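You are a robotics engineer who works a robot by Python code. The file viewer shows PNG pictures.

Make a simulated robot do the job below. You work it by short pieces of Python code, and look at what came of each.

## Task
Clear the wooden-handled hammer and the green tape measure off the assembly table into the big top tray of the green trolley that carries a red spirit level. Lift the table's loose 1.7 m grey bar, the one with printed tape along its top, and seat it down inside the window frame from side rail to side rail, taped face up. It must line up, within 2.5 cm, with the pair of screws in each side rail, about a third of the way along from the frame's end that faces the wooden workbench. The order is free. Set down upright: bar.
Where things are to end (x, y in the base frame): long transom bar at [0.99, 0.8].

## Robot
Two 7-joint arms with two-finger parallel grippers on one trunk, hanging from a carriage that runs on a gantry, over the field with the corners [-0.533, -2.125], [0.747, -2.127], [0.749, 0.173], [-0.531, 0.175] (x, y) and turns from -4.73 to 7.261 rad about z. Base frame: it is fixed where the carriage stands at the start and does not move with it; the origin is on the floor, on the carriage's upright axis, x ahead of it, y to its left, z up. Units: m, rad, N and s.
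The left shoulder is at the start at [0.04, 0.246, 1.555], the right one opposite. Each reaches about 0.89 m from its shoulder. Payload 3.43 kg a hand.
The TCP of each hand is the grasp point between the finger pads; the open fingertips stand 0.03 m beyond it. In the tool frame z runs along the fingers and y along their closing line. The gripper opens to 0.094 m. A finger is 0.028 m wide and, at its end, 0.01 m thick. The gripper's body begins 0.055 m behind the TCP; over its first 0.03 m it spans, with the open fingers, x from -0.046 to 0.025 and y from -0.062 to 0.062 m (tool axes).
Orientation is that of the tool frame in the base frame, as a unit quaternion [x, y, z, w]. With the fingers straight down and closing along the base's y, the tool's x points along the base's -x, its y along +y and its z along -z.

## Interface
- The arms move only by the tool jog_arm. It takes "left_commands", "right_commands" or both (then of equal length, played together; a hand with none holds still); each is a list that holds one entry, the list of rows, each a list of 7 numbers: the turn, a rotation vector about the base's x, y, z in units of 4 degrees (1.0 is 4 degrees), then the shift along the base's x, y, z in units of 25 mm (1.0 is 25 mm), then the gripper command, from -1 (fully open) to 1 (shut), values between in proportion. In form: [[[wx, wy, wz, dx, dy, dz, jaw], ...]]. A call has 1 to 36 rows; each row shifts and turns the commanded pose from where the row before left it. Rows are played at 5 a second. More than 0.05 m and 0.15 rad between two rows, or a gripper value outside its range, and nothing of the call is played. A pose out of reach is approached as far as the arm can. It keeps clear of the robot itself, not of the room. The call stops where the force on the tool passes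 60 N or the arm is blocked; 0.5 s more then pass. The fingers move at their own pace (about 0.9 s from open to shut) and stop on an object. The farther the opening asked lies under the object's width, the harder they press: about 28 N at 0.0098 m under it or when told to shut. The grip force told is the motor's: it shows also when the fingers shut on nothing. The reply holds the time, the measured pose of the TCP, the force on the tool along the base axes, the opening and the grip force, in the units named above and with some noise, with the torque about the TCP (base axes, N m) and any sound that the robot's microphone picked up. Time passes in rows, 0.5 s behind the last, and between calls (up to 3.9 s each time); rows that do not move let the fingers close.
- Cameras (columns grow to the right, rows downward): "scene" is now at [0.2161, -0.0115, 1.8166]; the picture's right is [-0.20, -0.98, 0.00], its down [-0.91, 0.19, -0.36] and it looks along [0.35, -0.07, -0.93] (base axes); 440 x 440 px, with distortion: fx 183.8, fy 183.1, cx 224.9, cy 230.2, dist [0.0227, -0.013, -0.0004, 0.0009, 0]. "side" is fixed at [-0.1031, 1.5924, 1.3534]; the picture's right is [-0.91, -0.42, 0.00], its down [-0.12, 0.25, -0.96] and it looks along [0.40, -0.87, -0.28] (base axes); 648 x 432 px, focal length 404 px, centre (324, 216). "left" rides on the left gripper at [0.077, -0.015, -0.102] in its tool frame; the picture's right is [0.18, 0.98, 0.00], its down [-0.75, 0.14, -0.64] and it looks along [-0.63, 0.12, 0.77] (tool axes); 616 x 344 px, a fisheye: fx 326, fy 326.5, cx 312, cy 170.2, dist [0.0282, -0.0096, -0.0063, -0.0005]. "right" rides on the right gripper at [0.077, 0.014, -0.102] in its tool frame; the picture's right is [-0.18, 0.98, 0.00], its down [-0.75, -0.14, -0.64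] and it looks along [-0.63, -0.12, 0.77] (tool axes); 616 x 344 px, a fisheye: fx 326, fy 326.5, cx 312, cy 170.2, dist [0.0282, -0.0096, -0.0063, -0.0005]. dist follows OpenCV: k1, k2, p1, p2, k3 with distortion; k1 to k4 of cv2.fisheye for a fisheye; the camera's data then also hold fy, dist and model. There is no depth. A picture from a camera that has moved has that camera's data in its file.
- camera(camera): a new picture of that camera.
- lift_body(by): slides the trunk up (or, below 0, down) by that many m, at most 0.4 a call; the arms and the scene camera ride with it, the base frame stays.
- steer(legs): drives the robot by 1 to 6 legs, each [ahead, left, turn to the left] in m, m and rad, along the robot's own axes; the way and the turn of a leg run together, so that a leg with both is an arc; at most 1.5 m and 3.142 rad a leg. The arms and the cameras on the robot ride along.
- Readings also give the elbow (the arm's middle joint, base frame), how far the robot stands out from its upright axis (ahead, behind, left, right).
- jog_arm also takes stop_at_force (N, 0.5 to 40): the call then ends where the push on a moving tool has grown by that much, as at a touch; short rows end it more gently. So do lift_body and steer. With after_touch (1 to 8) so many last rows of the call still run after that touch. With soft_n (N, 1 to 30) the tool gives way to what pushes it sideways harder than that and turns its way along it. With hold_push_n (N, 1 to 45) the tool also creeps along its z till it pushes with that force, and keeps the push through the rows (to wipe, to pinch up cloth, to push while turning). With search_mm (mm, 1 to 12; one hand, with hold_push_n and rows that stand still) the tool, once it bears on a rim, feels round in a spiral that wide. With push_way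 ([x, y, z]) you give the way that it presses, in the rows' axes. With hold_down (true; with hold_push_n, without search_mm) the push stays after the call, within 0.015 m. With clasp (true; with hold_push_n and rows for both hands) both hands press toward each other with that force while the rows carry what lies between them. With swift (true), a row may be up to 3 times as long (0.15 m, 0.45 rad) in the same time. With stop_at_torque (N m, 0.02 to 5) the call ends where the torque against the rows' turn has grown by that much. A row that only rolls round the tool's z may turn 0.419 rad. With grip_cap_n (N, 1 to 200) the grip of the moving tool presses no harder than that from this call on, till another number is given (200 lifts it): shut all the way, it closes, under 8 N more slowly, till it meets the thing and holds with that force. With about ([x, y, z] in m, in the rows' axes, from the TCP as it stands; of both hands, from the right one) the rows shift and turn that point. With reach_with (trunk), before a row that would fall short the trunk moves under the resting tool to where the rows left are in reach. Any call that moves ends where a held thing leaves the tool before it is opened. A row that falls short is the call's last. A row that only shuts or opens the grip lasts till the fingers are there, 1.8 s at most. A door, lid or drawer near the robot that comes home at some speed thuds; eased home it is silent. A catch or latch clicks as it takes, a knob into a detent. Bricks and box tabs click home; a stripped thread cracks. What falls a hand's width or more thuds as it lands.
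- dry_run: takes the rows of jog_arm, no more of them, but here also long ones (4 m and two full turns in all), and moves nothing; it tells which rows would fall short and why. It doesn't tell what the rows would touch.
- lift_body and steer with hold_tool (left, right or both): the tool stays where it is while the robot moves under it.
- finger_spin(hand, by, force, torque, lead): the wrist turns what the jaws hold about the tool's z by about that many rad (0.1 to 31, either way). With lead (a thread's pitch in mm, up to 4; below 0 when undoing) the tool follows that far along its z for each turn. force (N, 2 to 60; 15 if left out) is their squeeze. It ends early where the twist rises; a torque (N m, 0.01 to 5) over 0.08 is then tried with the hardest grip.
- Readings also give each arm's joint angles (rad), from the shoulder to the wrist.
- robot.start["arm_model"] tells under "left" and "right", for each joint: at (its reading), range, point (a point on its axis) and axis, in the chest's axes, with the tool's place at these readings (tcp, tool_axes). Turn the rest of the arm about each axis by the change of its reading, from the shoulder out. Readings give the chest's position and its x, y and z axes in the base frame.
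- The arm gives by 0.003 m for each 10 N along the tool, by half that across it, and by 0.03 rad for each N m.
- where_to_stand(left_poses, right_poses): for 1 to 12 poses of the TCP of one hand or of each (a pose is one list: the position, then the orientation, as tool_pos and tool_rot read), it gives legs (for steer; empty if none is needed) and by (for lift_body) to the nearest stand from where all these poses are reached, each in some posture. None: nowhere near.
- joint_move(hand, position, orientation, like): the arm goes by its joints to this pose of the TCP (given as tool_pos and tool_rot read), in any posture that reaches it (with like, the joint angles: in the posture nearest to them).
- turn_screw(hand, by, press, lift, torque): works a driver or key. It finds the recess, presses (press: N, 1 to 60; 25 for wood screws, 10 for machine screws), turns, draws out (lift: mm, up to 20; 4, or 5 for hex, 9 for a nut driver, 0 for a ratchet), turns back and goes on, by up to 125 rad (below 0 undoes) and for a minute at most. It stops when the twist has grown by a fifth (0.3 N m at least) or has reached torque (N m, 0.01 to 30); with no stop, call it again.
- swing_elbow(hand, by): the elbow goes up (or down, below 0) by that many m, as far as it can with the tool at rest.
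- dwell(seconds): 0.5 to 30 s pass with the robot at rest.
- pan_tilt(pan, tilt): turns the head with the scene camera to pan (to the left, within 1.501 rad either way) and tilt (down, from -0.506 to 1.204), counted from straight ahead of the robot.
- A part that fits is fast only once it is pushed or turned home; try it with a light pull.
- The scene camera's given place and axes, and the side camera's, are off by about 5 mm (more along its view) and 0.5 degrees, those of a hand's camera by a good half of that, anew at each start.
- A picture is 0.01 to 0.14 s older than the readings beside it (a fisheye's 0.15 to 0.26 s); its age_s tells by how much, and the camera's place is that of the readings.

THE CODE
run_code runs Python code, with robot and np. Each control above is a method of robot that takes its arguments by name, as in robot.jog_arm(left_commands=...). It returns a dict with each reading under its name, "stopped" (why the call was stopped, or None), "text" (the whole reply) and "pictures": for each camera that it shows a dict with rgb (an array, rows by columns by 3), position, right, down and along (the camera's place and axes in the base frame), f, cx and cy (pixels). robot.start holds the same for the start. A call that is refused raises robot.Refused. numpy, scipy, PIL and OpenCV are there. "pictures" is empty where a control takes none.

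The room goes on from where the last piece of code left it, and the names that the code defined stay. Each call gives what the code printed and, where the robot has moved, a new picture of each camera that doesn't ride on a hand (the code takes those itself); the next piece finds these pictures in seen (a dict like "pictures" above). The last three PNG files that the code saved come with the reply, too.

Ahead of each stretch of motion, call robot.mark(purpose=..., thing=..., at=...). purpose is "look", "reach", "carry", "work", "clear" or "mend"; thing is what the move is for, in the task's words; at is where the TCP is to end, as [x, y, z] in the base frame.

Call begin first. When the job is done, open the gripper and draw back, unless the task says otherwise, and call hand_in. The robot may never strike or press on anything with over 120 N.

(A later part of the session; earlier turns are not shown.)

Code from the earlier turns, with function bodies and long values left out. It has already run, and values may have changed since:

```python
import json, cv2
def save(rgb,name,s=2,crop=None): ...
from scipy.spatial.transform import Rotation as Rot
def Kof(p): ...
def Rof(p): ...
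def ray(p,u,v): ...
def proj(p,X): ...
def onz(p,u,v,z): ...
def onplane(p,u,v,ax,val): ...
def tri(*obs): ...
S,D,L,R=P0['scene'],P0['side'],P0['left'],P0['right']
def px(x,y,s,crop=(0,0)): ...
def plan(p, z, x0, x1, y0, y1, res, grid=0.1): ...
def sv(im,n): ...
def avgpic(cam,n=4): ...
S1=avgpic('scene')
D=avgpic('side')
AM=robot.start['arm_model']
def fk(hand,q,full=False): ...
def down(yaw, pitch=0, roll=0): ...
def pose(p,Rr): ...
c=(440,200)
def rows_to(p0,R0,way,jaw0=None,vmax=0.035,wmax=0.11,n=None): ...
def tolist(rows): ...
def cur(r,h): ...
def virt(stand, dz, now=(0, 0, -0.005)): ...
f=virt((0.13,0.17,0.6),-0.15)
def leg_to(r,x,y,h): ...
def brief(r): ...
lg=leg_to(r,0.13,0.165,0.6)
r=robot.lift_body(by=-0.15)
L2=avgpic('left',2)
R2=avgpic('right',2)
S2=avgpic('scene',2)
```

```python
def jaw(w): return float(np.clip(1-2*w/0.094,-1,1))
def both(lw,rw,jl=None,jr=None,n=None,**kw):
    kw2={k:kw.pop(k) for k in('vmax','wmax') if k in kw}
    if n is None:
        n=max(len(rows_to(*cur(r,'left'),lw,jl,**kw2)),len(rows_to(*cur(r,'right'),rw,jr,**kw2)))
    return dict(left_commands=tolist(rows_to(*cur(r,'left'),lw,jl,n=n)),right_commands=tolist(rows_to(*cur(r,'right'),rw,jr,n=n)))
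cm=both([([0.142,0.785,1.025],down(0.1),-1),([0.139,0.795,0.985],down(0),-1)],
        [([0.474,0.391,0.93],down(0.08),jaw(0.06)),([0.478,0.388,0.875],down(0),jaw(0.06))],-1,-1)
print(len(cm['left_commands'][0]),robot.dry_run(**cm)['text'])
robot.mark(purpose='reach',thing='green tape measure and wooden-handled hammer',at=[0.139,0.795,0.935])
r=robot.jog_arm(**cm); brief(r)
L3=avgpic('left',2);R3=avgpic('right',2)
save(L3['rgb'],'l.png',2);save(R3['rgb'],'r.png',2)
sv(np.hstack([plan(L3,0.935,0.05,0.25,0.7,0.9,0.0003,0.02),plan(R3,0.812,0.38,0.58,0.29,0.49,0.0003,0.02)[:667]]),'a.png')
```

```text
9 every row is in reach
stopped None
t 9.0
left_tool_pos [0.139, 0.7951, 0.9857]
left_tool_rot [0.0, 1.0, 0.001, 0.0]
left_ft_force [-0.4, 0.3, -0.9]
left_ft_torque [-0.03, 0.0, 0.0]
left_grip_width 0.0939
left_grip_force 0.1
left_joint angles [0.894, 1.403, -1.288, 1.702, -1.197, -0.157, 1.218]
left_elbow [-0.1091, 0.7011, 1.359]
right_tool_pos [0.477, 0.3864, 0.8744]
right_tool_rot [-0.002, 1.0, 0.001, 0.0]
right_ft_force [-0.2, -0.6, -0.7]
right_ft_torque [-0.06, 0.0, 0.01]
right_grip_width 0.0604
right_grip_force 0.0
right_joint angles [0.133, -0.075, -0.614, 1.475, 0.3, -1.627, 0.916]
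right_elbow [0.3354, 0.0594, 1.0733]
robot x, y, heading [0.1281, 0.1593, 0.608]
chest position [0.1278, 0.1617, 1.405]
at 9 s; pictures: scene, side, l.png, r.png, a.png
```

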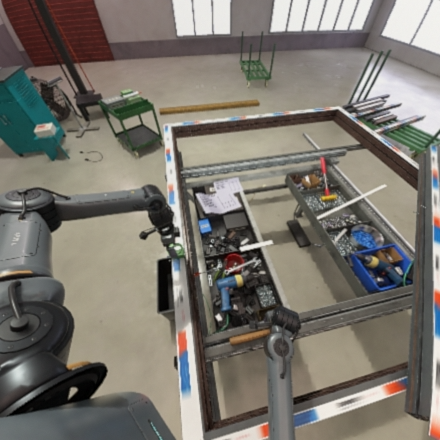

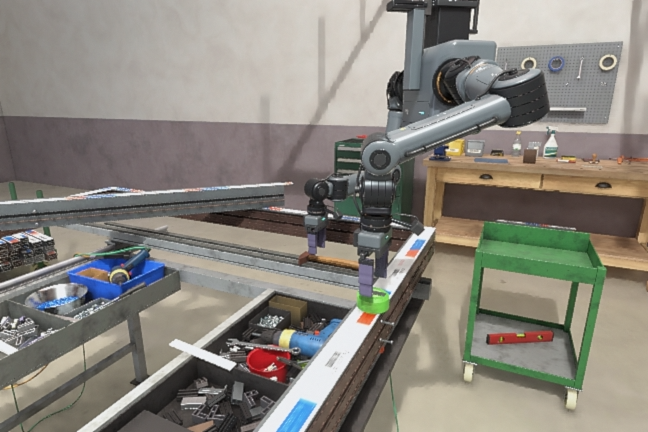

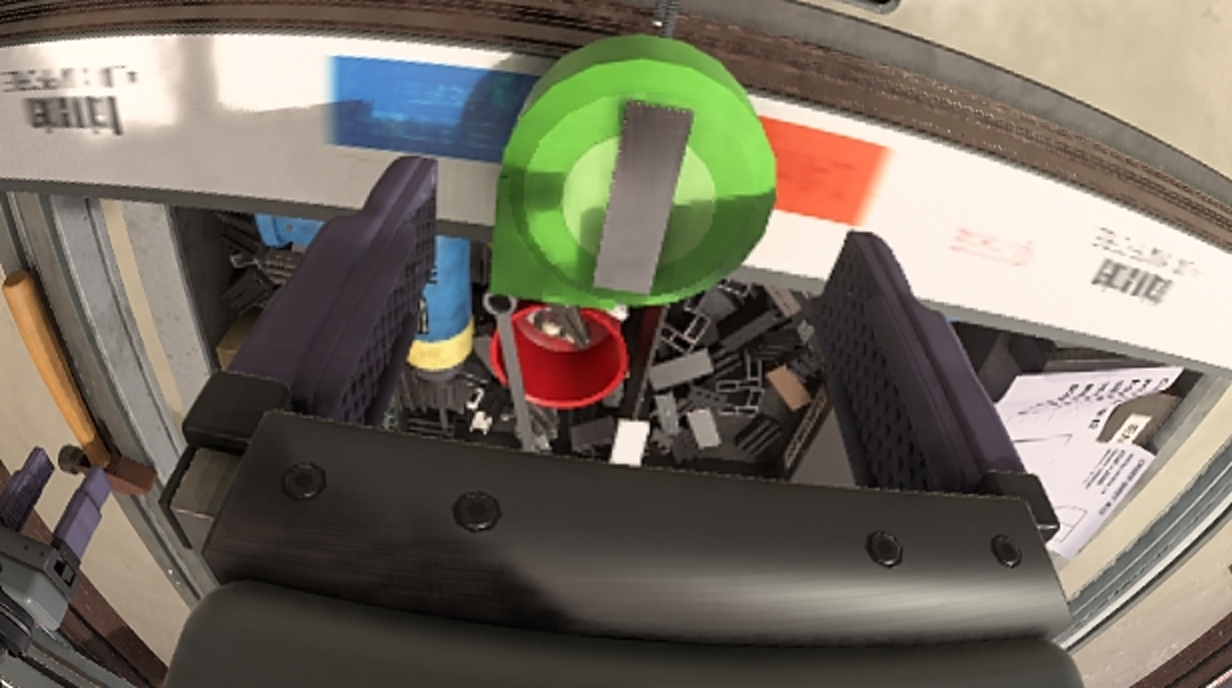

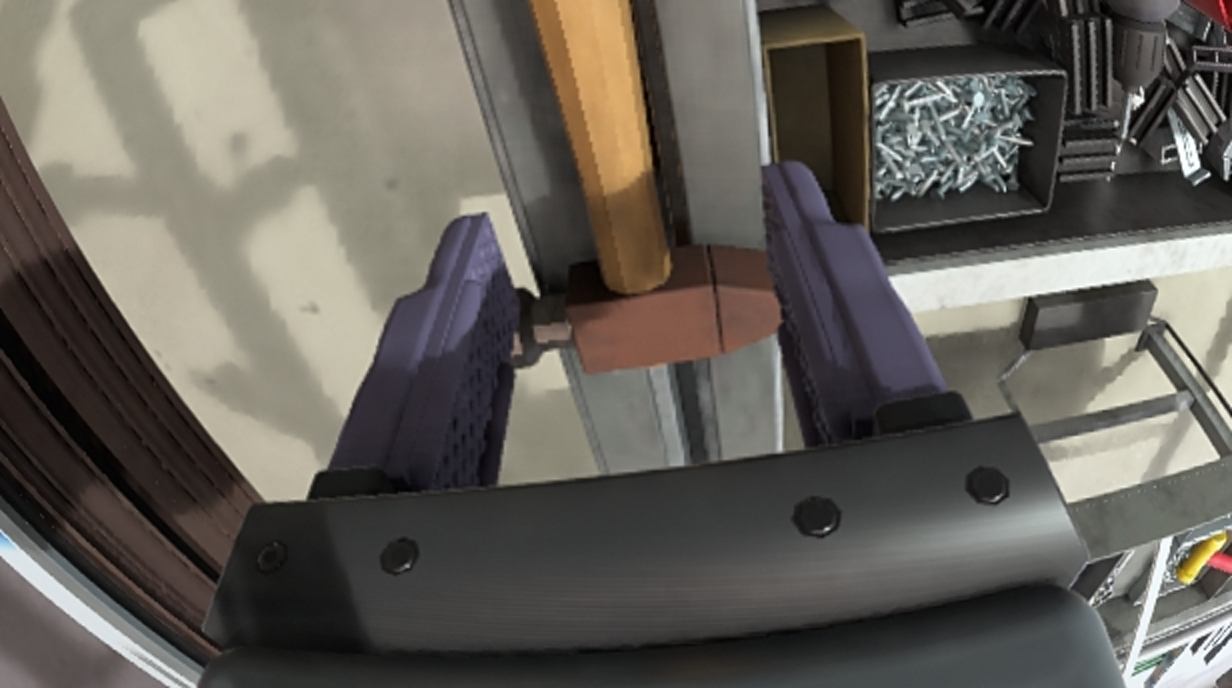

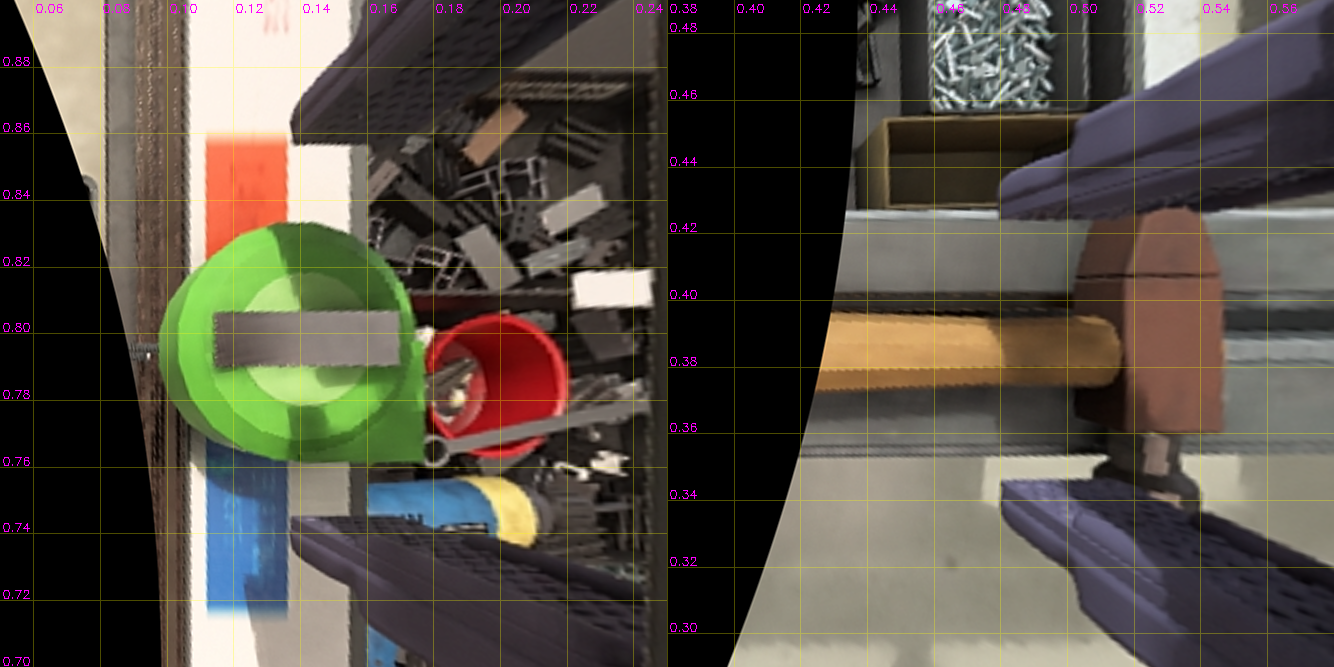

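```python
lr=rows_to(*cur(r,'left'),[([0.139,0.7945,0.935],down(0),-1)],n=5)
rr=rows_to(*cur(r,'right'),[([0.481,0.385,0.833],down(0),jaw(0.06))],n=5)
z=[0]*6
lr+=[z+[-1]]+[z+[1]]*5; rr+=[z+[jaw(0.06)]]+[z+[1]]*5
r=robot.jog_arm(left_commands=tolist(lr),right_commands=tolist(rr)); brief(r)
L4=avgpic('left',1);R4=avgpic('right',1)
save(L4['rgb'],'l.png',2);save(R4['rgb'],'r.png',2)
```

```text
stopped None
t 12.3
left_tool_pos [0.1402, 0.7931, 0.9342]
left_tool_rot [0.0, 1.0, 0.0, 0.0]
left_ft_force [-0.4, -0.9, 2.9]
left_ft_torque [0.11, 0.02, -0.03]
left_grip_width 0.0754
left_grip_force 28.1
left_joint angles [0.855, 1.332, -1.374, 1.6, -1.07, -0.173, 1.173]
left_elbow [-0.0921, 0.7004, 1.3403]
right_tool_pos [0.4828, 0.3858, 0.8341]
right_tool_rot [0.003, 1.0, -0.001, 0.002]
right_ft_force [-0.4, -1.1, 0.0]
right_ft_torque [0.04, -0.04, -0.05]
right_grip_width 0.0235
right_grip_force 28.3
right_joint angles [0.133, -0.105, -0.572, 1.335, 0.288, -1.501, 0.902]
right_elbow [0.3277, 0.0667, 1.0759]
robot x, y, heading [0.1281, 0.1593, 0.608]
chest position [0.1279, 0.1615, 1.4082]
at 12 s; pictures: scene, side, l.png, r.png
```

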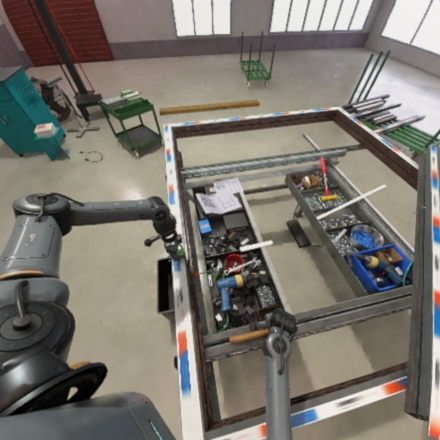

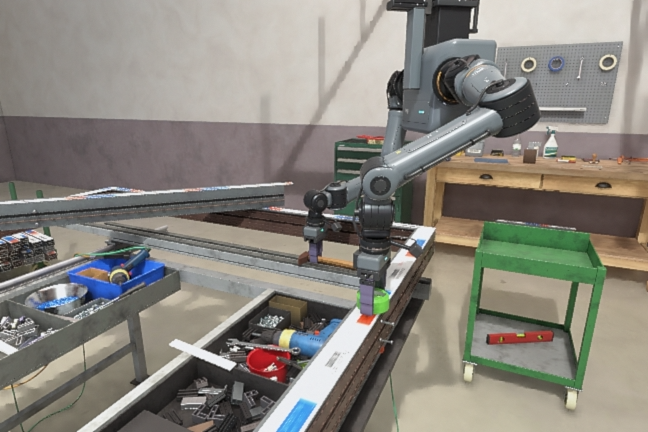

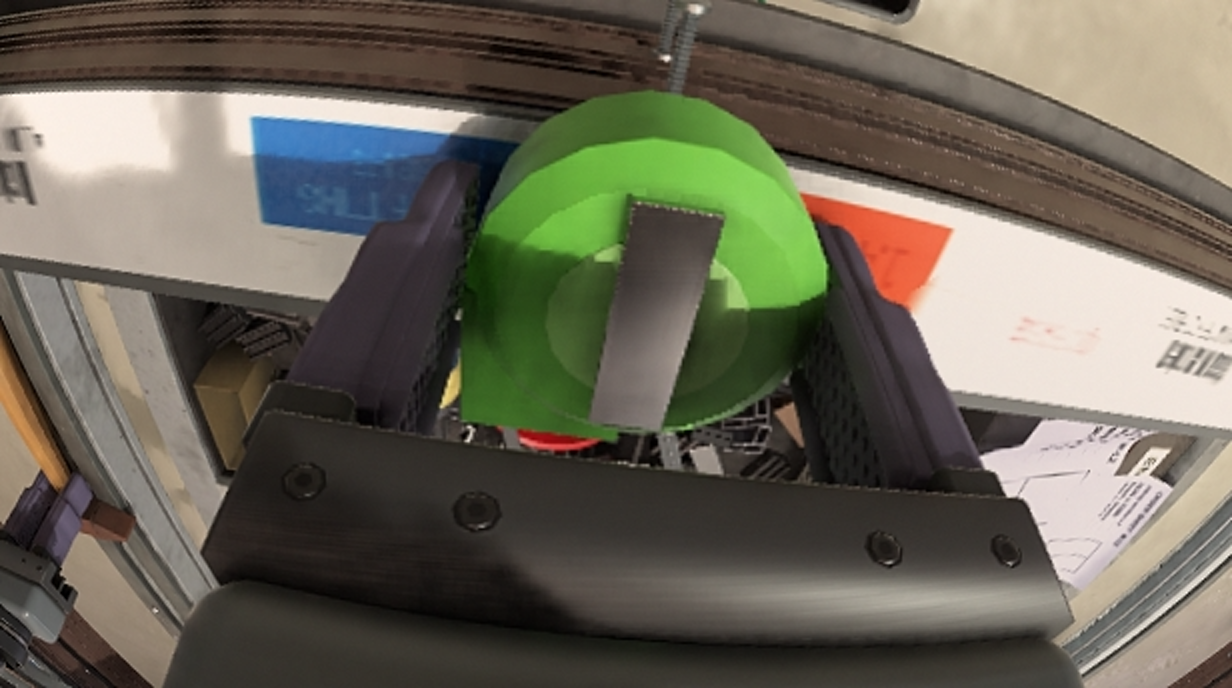

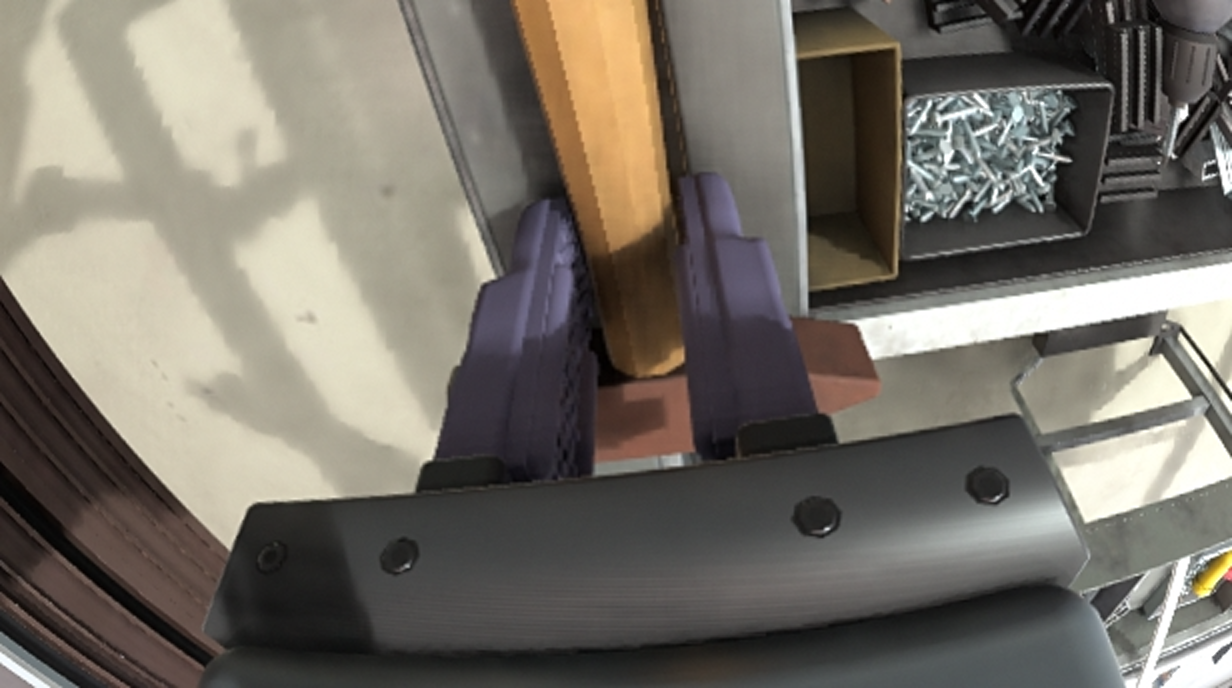

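```python
def rel2w(r,a,l,z):
    x,y,h=r['robot x, y, heading']; return [x+a*np.cos(h)-l*np.sin(h),y+a*np.sin(h)+l*np.cos(h),z]
lt=rel2w(r,0.41,0.25,1.04); rt=rel2w(r,0.42,-0.02,1.04); print(lt,rt)
cm=both([([0.141,0.792,0.985],down(0),1),(lt,down(0),1)],[([0.483,0.386,0.90],down(0),1),(rt,down(0),1)],1,1,vmax=0.03)
print(len(cm['left_commands'][0]),robot.dry_run(**cm)['text'])
robot.mark(purpose='carry',thing='green tape measure and wooden-handled hammer',at=[-0.39,-0.45,0.665])
r=robot.jog_arm(**cm); brief(r)
L4=avgpic('left',1);R4=avgpic('right',1)
save(L4['rgb'],'l.png',1.5);save(R4['rgb'],'r.png',1.5)
```

```text
[np.float64(0.3218180113538319), np.float64(0.5987011061400695), 1.04] [np.float64(0.48425722772513685), np.float64(0.3827995059035813), 1.04]
15 right hand would fall short: row 13, 14 (row 13: joint 6 at its end (1 is at the shoulder); short by 0.013 m and 0.0 rad; another posture of the arm reaches the last pose; with reach_with the robot looks for a place from which the rows are in reach)
stopped None
t 15.4
left_tool_pos [0.3008, 0.6236, 1.038]
left_tool_rot [0.0, 1.0, 0.001, -0.001]
left_ft_force [-0.4, -0.2, -2.4]
left_ft_torque [0.01, -0.03, -0.01]
left_grip_width 0.0754
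left_grip_force 28.1
left_joint angles [1.421, 0.983, -1.71, 1.998, -1.365, -0.183, 1.967]
left_elbow [0.0433, 0.7229, 1.3665]
right_tool_pos [0.4843, 0.3826, 1.0147]
right_tool_rot [-0.002, 1.0, 0.0, -0.002]
right_ft_force [-1.1, 0.4, -3.8]
right_ft_torque [0.02, 0.0, 0.0]
right_grip_width 0.0235
right_grip_force 27.8
right_joint angles [0.185, -0.101, -0.538, 1.801, 0.031, -2.014, 1.119]
right_elbow [0.3455, 0.0739, 1.0803]
robot x, y, heading [0.1281, 0.1592, 0.608]
chest position [0.1268, 0.1622, 1.4043]
at 15 s; pictures: scene, side, l.png, r.png
```

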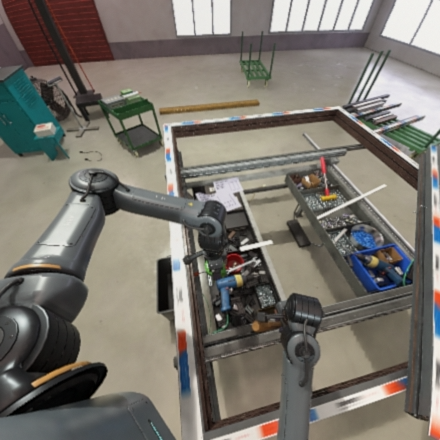

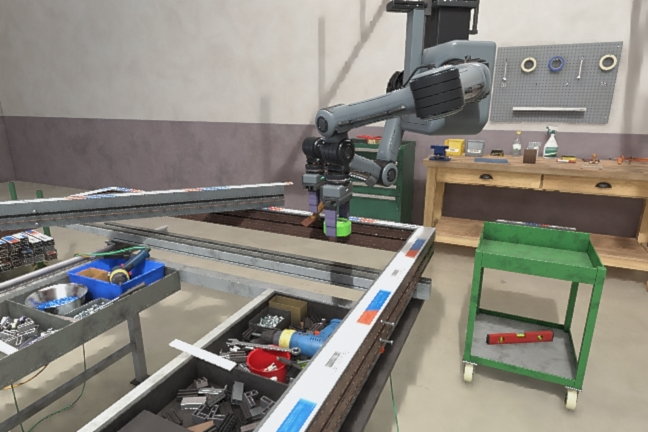

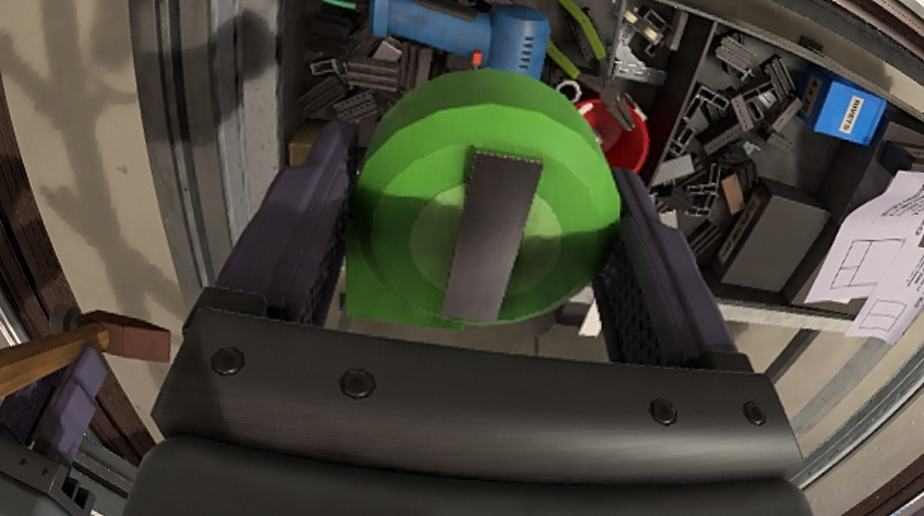

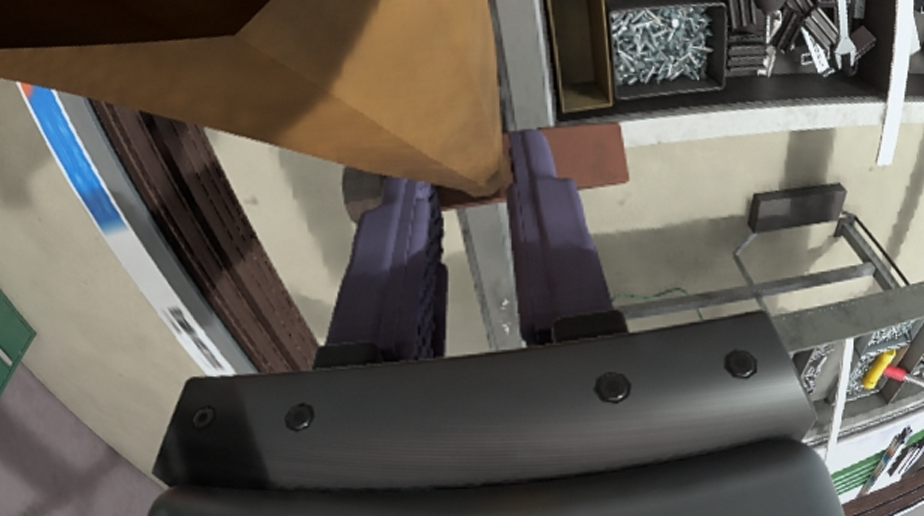

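```python
D5=avgpic('side',3); S5=avgpic('scene',3); R5=avgpic('right',2); L5=avgpic('left',2)
save(D5['rgb'],'a.png',9,(280,160,380,260)); save(S5['rgb'],'b.png',7,(210,270,340,380)); save(L5['rgb'],'c.png',5,(0,170,200,344))
print(np.abs(R5['rgb'].astype(int)-R4['rgb']).mean())
```

```text
13.331291528239202
at 15 s; pictures: a.png, b.png, c.png
```

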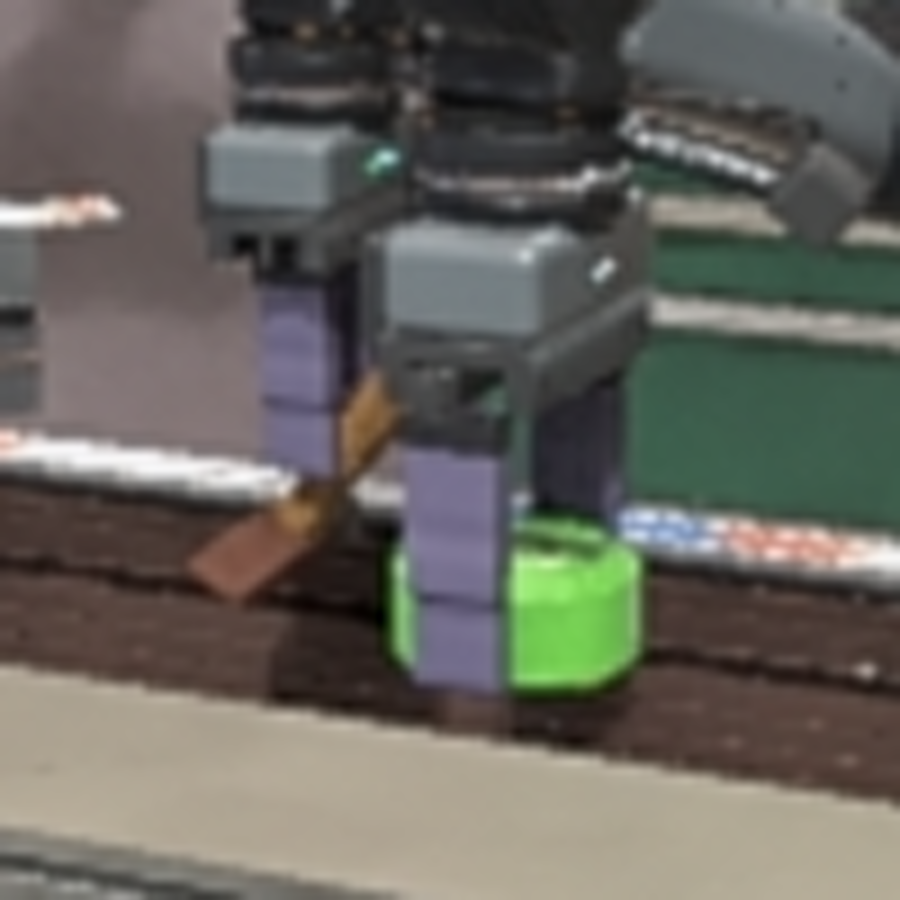

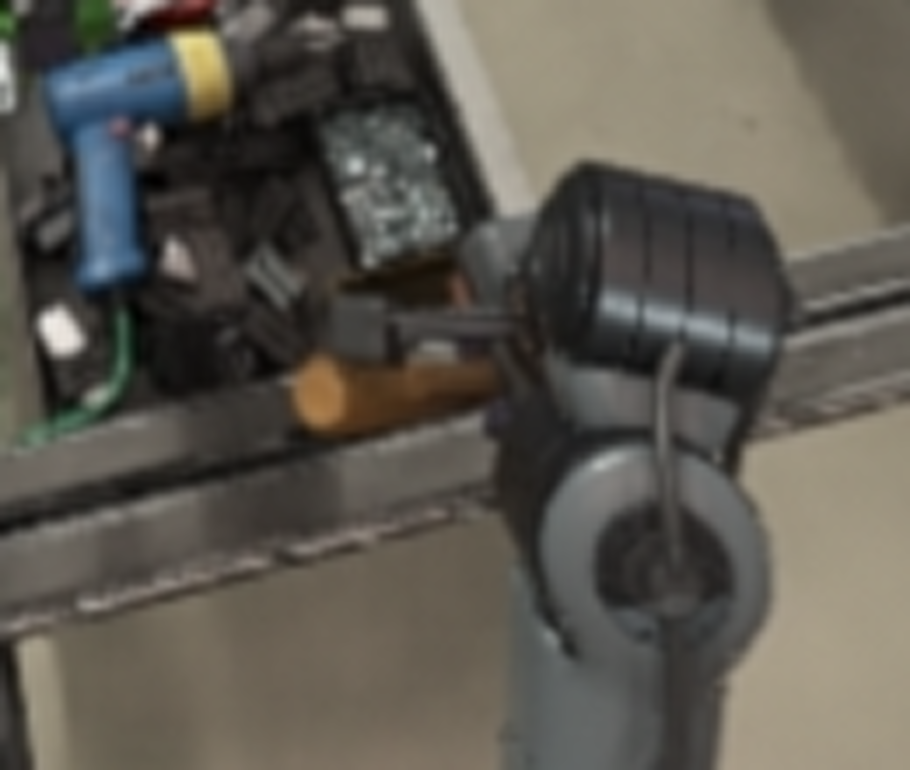

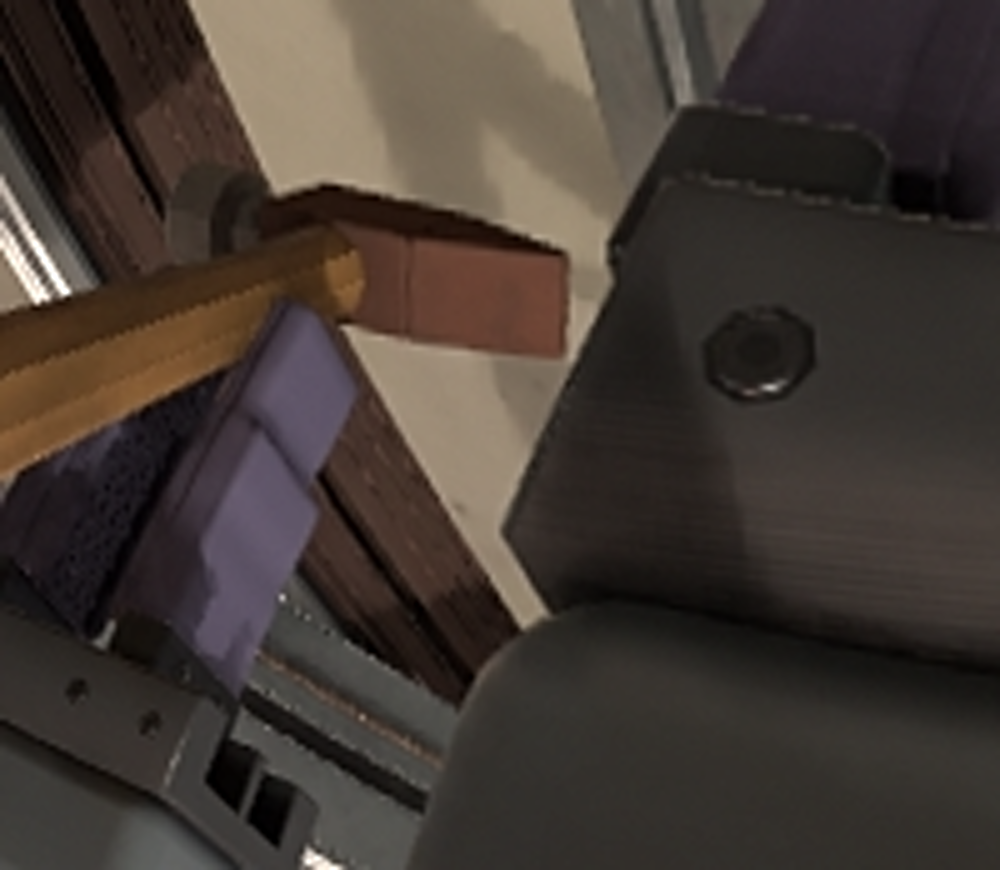

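```python
r=robot.dwell(seconds=1.5); print(r['t'],r['right_ft_force'],r['right_ft_torque'],r['right_grip_width'],r['left_ft_force'])
R6=avgpic('right',2); L6=avgpic('left',2)
sv(np.hstack([cv2.resize(p['rgb'][50:200,200:440],None,fx=2.5,fy=2.5,interpolation=cv2.INTER_CUBIC) for p in (R4,R5,R6)]),'a.png')
sv(np.hstack([cv2.resize(p['rgb'][190:300,0:130],None,fx=4.5,fy=4.5,interpolation=cv2.INTER_CUBIC) for p in (L4,L5,L6)]),'b.png')
```

```text
16.9 [-0.1, -0.5, -4.6] [0.02, 0.04, 0.03] 0.0235 [0.0, 0.8, -1.9]
at 17 s; pictures: scene, side, a.png, b.png
```

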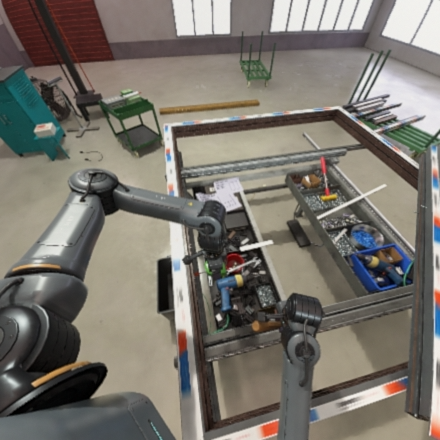

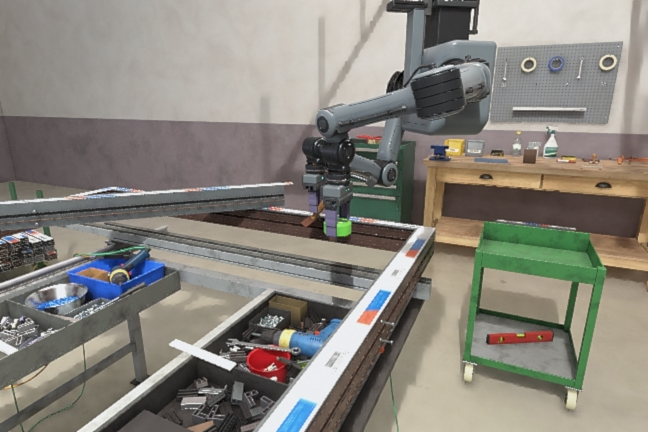

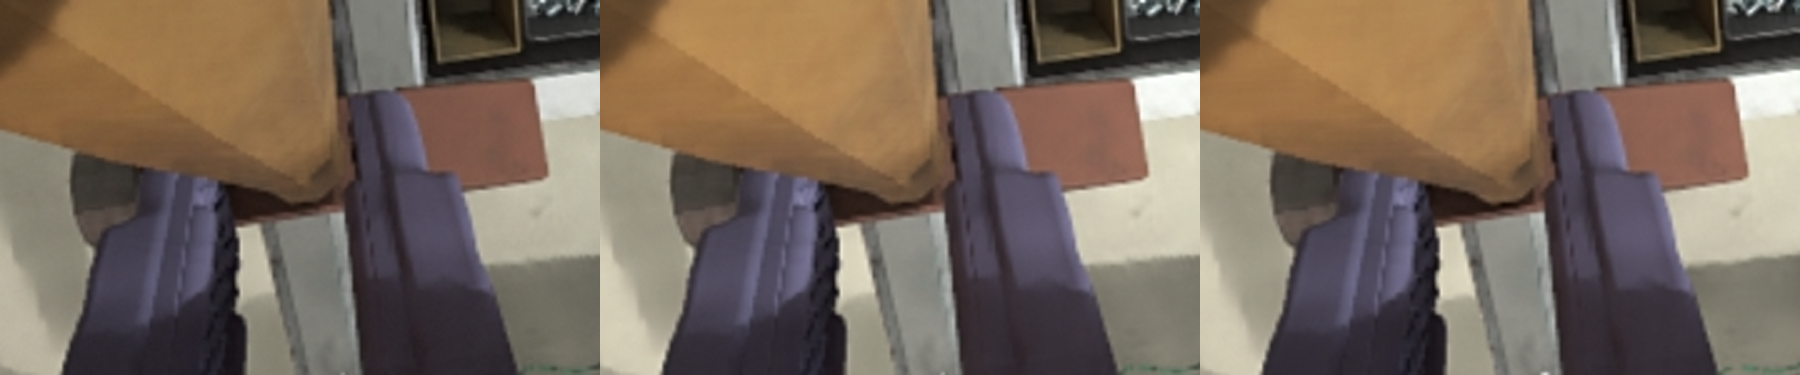

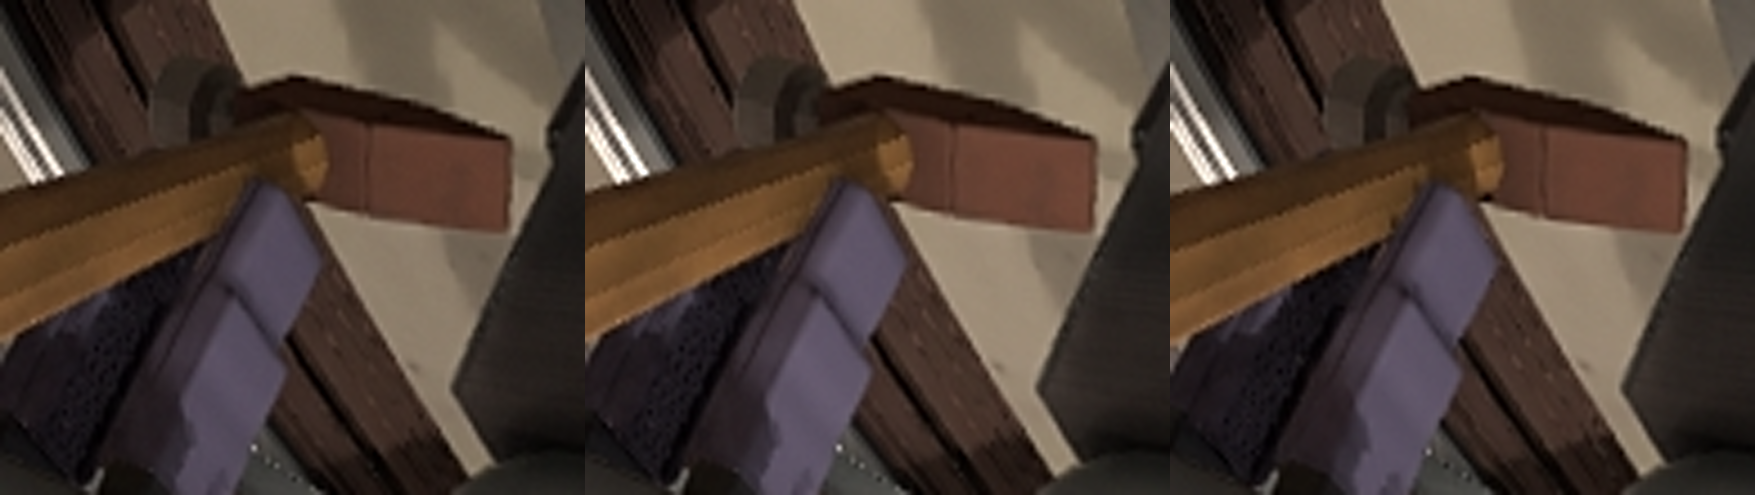

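```python
print('hammer low pt',onplane(D5,*px(232,600,9,(280,160)),1,0.44))
def sweep(r,lg,pts,n=10):
    x0,y0,h0=r['robot x, y, heading']; out=[]
    for s in np.linspace(0,1,n+1):
        th=lg[2]*s
        V=np.eye(2)*s if abs(th)<1e-6 else s*np.array([[np.sin(th),-(1-np.cos(th))],[1-np.cos(th),np.sin(th)]])/th
        d=Rot.from_euler('z',h0).apply(np.r_[V@np.array(lg[:2]),0])[:2]
        c=np.array([x0,y0])+d
        out.append(np.r_[c,h0+th,np.concatenate([c+Rot.from_euler('z',th).apply([p[0]-x0,p[1]-y0,0])[:2] for p in pts])])
    return np.array(out)
lg=leg_to(r,-0.135,-0.86,1.571); print(lg)
print(sweep(r,lg,[r['left_tool_pos'],r['right_tool_pos'],r['right_elbow']]))
```

```text
hammer low pt [0.4986 0.44   0.9444]
[-1.0660159038005286, -0.24812976850843552, 0.963]
[[ 0.1281  0.1593  0.608   0.3006  0.6235  0.4848  0.383   0.3455  0.0739]
 [ 0.0588  0.0746  0.7043  0.1859  0.5533  0.3923  0.3316  0.2834  0.0105]
 [-0.002  -0.0163  0.8006  0.0784  0.4723  0.3052  0.2715  0.2277 -0.0585]
 [-0.0539 -0.1127  0.8969 -0.0208  0.3814  0.2243  0.2034  0.1789 -0.1326]
 [-0.0962 -0.2136  0.9932 -0.1107  0.2814  0.1503  0.1278  0.1374 -0.211 ]
 [-0.1286 -0.3181  1.0895 -0.1907  0.1733  0.084   0.0454  0.1037 -0.2931]
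 [-0.1508 -0.4252  1.1858 -0.2598  0.0579  0.0258 -0.043   0.078  -0.378 ]
 [-0.1626 -0.534   1.2821 -0.3176 -0.0636 -0.0236 -0.1365  0.0606 -0.465 ]
 [-0.1639 -0.6434  1.3784 -0.3634 -0.1901 -0.0637 -0.2344  0.0516 -0.5532]
 [-0.1547 -0.7524  1.4747 -0.3968 -0.3204 -0.0943 -0.3357  0.0512 -0.642 ]
 [-0.135  -0.86    1.571  -0.4176 -0.4533 -0.1149 -0.4394  0.0593 -0.7303]]
at 17 s; pictures: none, as the robot has not moved
```

```python
robot.mark(purpose='carry',thing='green tape measure and wooden-handled hammer',at=[-0.39,-0.45,0.665])
r=robot.steer(legs=[lg]); brief(r)
R6=avgpic('right',2); L6=avgpic('left',2); S6=avgpic('scene',2)
save(L6['rgb'],'l.png',1.5);save(R6['rgb'],'r.png',1.5)
```

```text
stopped None
t 22.7
left_tool_pos [-0.4197, -0.4457, 1.0398]
left_tool_rot [-0.463, 0.887, -0.001, 0.0]
left_ft_force [0.6, 0.0, -2.7]
left_ft_torque [-0.03, -0.03, 0.0]
left_grip_width 0.0754
left_grip_force 27.2
left_joint angles [1.421, 0.984, -1.709, 2.0, -1.365, -0.183, 1.967]
left_elbow [-0.6497, -0.6001, 1.3656]
right_tool_pos [-0.1198, -0.4309, 1.0146]
right_tool_rot [-0.465, 0.885, -0.002, -0.002]
right_ft_force [-0.3, -0.5, -3.9]
right_ft_torque [-0.02, 0.01, 0.01]
right_grip_width 0.0235
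right_grip_force 28.0
right_joint angles [0.185, -0.101, -0.538, 1.799, 0.033, -2.012, 1.117]
right_elbow [0.0564, -0.7233, 1.0802]
robot x, y, heading [-0.1396, -0.8495, 1.57]
chest position [-0.1396, -0.8497, 1.4046]
at 23 s; pictures: scene, side, l.png, r.png
```

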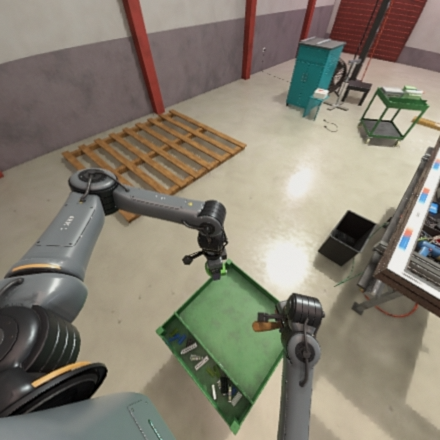

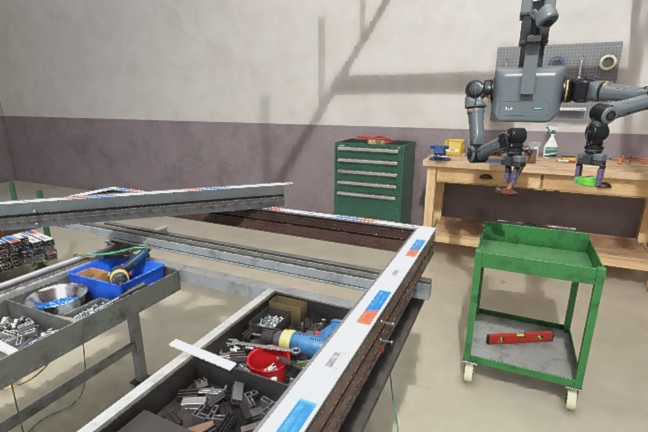

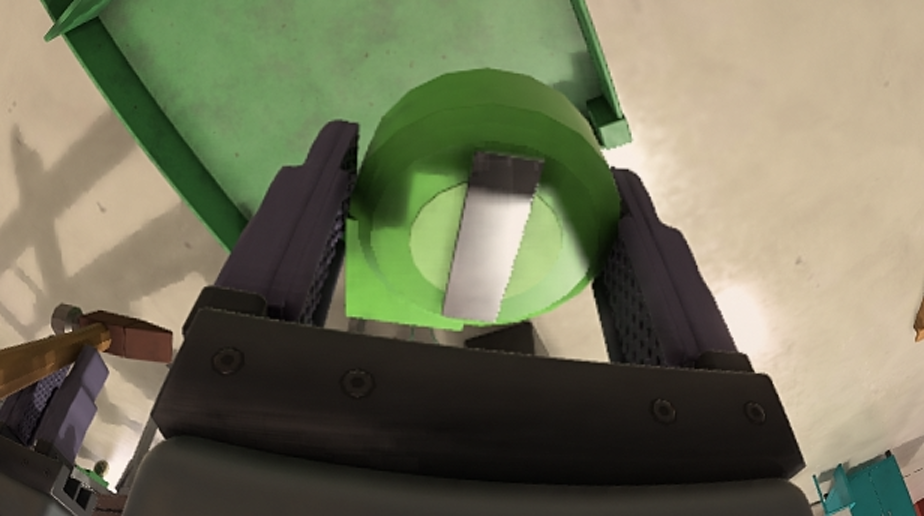

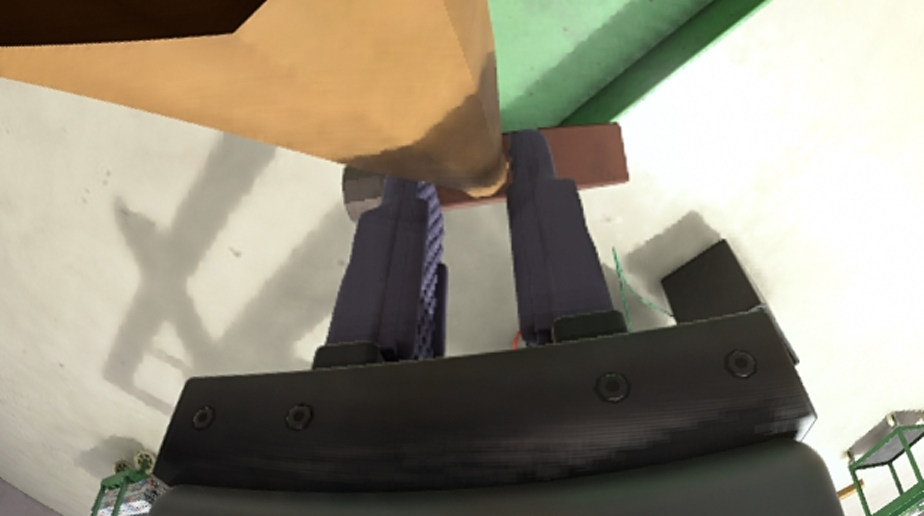

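```python
sv(plan(S6,0.70,-0.65,0.15,-0.9,-0.1,0.001),'a.png')
save(S2['rgb'],'b.png',6,(360,120,440,300))
print('bar far end',tri((S,*px(30,254,3)),(S1,*px(774,345,3)),(S2,*px(1301,437,3))))
print('bar near end',tri((S,*px(584,574,3)),(S1,*px(907,790,3)),(D,*px(1030,138,6,(120,160)))))
D6=avgpic('side',2); save(D6['rgb'],'c.png',5,(450,0,648,220))
print('trunk bottom',onplane(D6,530,122,1,-0.75))
```

```text
bar far end (array([1.9651, 1.2221, 0.9737]), [0.0017, 0.001, 0.001])
bar near end (array([0.7723, 0.0401, 0.9964]), [0.0051, 0.0069, 0.0033])
trunk bottom [-0.1703 -0.75    1.2458]
at 23 s; pictures: a.png, b.png, c.png
```

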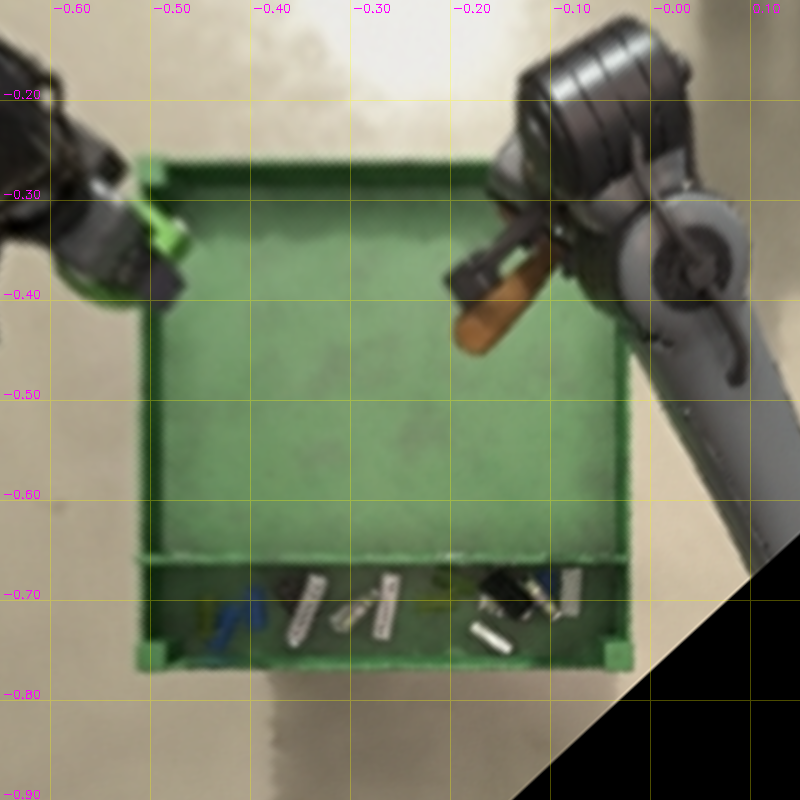

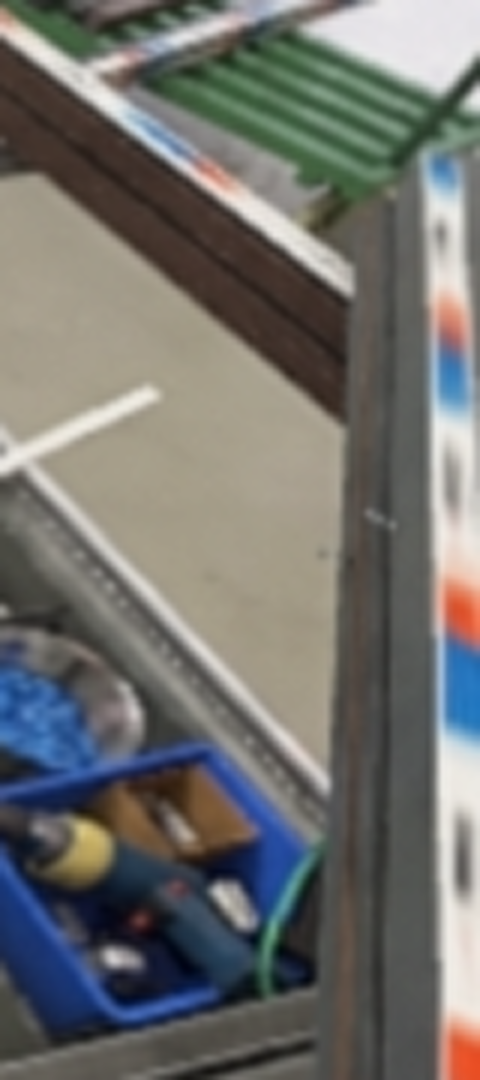

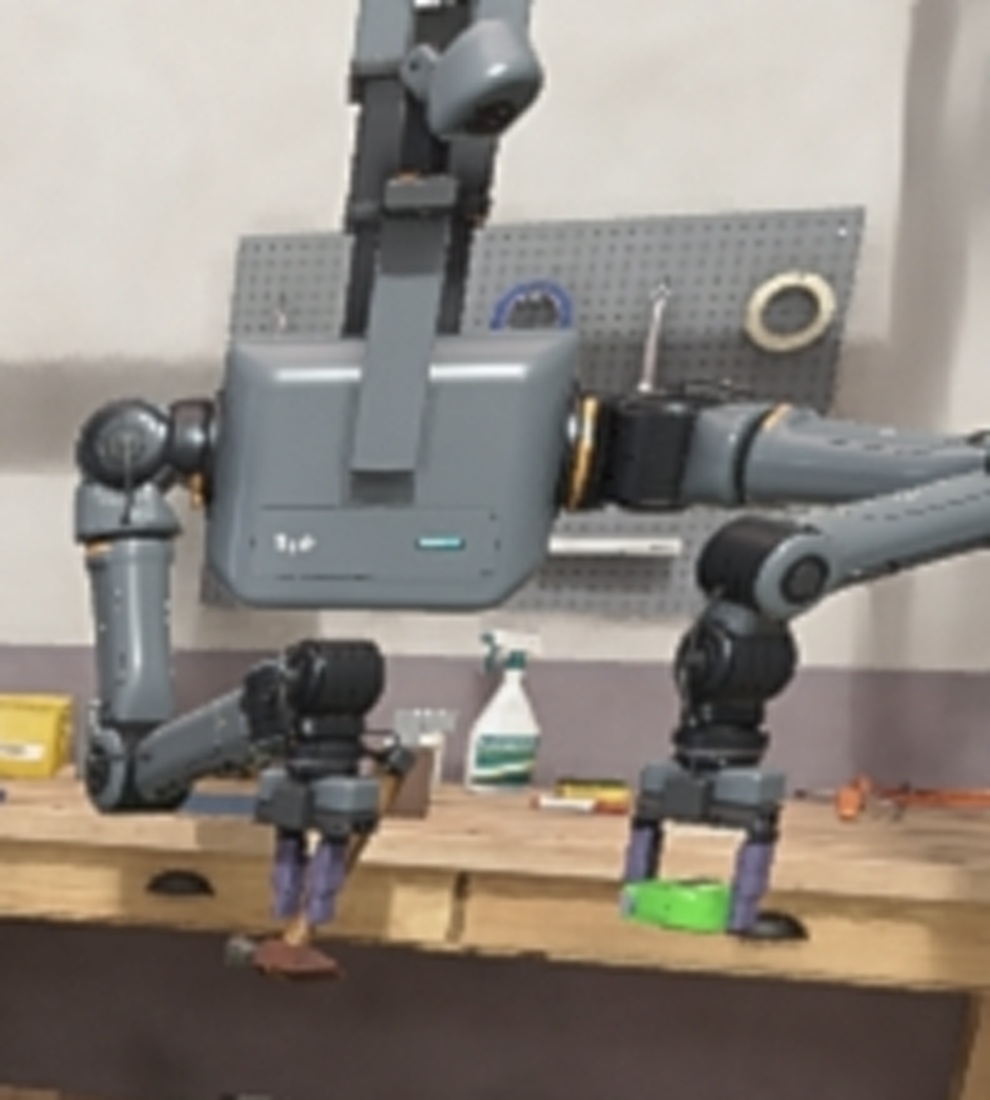

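```python
from scipy.optimize import least_squares
def segdist_box(a,b,lo,hi,n=8):
    P=a+np.linspace(0,1,n)[:,None]*(b-a); d=np.maximum(np.maximum(lo-P,P-hi),0); return np.linalg.norm(d,axis=1).min()
BLO,BHI=np.array([-0.094,-0.173,-0.16]),np.array([0.10,0.173,0.11])
def clear(hand,q):
    P,O,pts,_=fk(hand,q,True)
    return min(segdist_box(pts[2],pts[3],BLO,BHI)-0.045,segdist_box(pts[3],pts[4],BLO,BHI)-0.045,segdist_box(pts[4],pts[5],BLO,BHI)-0.055)
def ik(hand,p,Rr,q0,mar=0.05,reg=1e-3):
    rg=np.array(AM[hand]['range']); lo=rg[:,0]+mar; hi=rg[:,1]-mar; lo[3]=max(lo[3],0.35); Rm=Rr.as_matrix()
    def f(q):
        P,O=fk(hand,q); return np.r_[(P-p),0.2*Rot.from_matrix(O@Rm.T).as_rotvec(),reg*(q-q0),max(0,0.01-clear(hand,q))]
    s=least_squares(f,np.clip(q0,lo+1e-3,hi-1e-3),bounds=(lo,hi),max_nfev=60)
    e=f(s.x); return s.x,float(np.linalg.norm(np.r_[e[:6],e[-1]]))
def tochest(p,Rr,st):
    Rz=Rot.from_euler('z',-st[2]); return Rz.apply(np.array(p)-[st[0],st[1],st[3]]),Rz*Rr
qL=np.array(r['left_joint angles']);qR=np.array(r['right_joint angles'])
print('check fk',fk('left',qL)[0],tochest(*cur(r,'left'),(-0.1396,-0.8497,1.571,1.4046))[0])
C0=np.array([1.365,0.628]); a0=np.radians(44.9)
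def gp(c,a,s,z,lean): return np.array([c[0]+s*np.cos(a),c[1]+s*np.sin(a),z]),down(a,lean)
import time;t0=time.time()
for th in (50,60,70,80,90):
    st=(0.742,0.17,np.radians(th),1.30); out=[]
    for s in (0.0,0.05,0.1,0.15,0.2):
        q,e=ik('right',*tochest(*gp(C0,a0,s,0.97,np.radians(25)),st),qR); out.append('R%.2f:%.3f'%(s,e))
    for s in (-0.2,-0.3,-0.4,-0.5):
        es=[ik('left',*tochest(*gp(C0,a0,s,0.97,np.radians(l)),st),qL)[1] for l in (0,25)]; out.append('L%.2f:%.3f/%.3f'%(s,*es))
    print(th,' '.join(out),round(time.time()-t0))
```

```text
check fk [ 0.4041  0.2808 -0.3656] [ 0.4041  0.28   -0.3648]
50 R0.00:0.000 R0.05:0.002 R0.10:0.041 R0.15:0.081 R0.20:0.123 L-0.20:0.032/0.000 L-0.30:0.001/0.011 L-0.40:0.032/0.058 L-0.50:0.078/0.091 3
60 R0.00:0.000 R0.05:0.000 R0.10:0.007 R0.15:0.046 R0.20:0.087 L-0.20:0.069/0.028 L-0.30:0.035/0.012 L-0.40:0.019/0.039 L-0.50:0.059/0.079 6
70 R0.00:0.000 R0.05:0.000 R0.10:0.000 R0.15:0.014 R0.20:0.053 L-0.20:0.108/0.063 L-0.30:0.072/0.041 L-0.40:0.048/0.036 L-0.50:0.051/0.064 8
80 R0.00:0.000 R0.05:0.000 R0.10:0.000 R0.15:0.000 R0.20:0.024 L-0.20:0.147/0.099 L-0.30:0.108/0.064 L-0.40:0.081/0.054 L-0.50:0.066/0.067 12
90 R0.00:0.000 R0.05:0.000 R0.10:0.000 R0.15:0.000 R0.20:0.000 L-0.20:0.185/0.134 L-0.30:0.143/0.088 L-0.40:0.110/0.058 L-0.50:0.088/0.044 15
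at 23 s; pictures: none, as the robot has not moved
```

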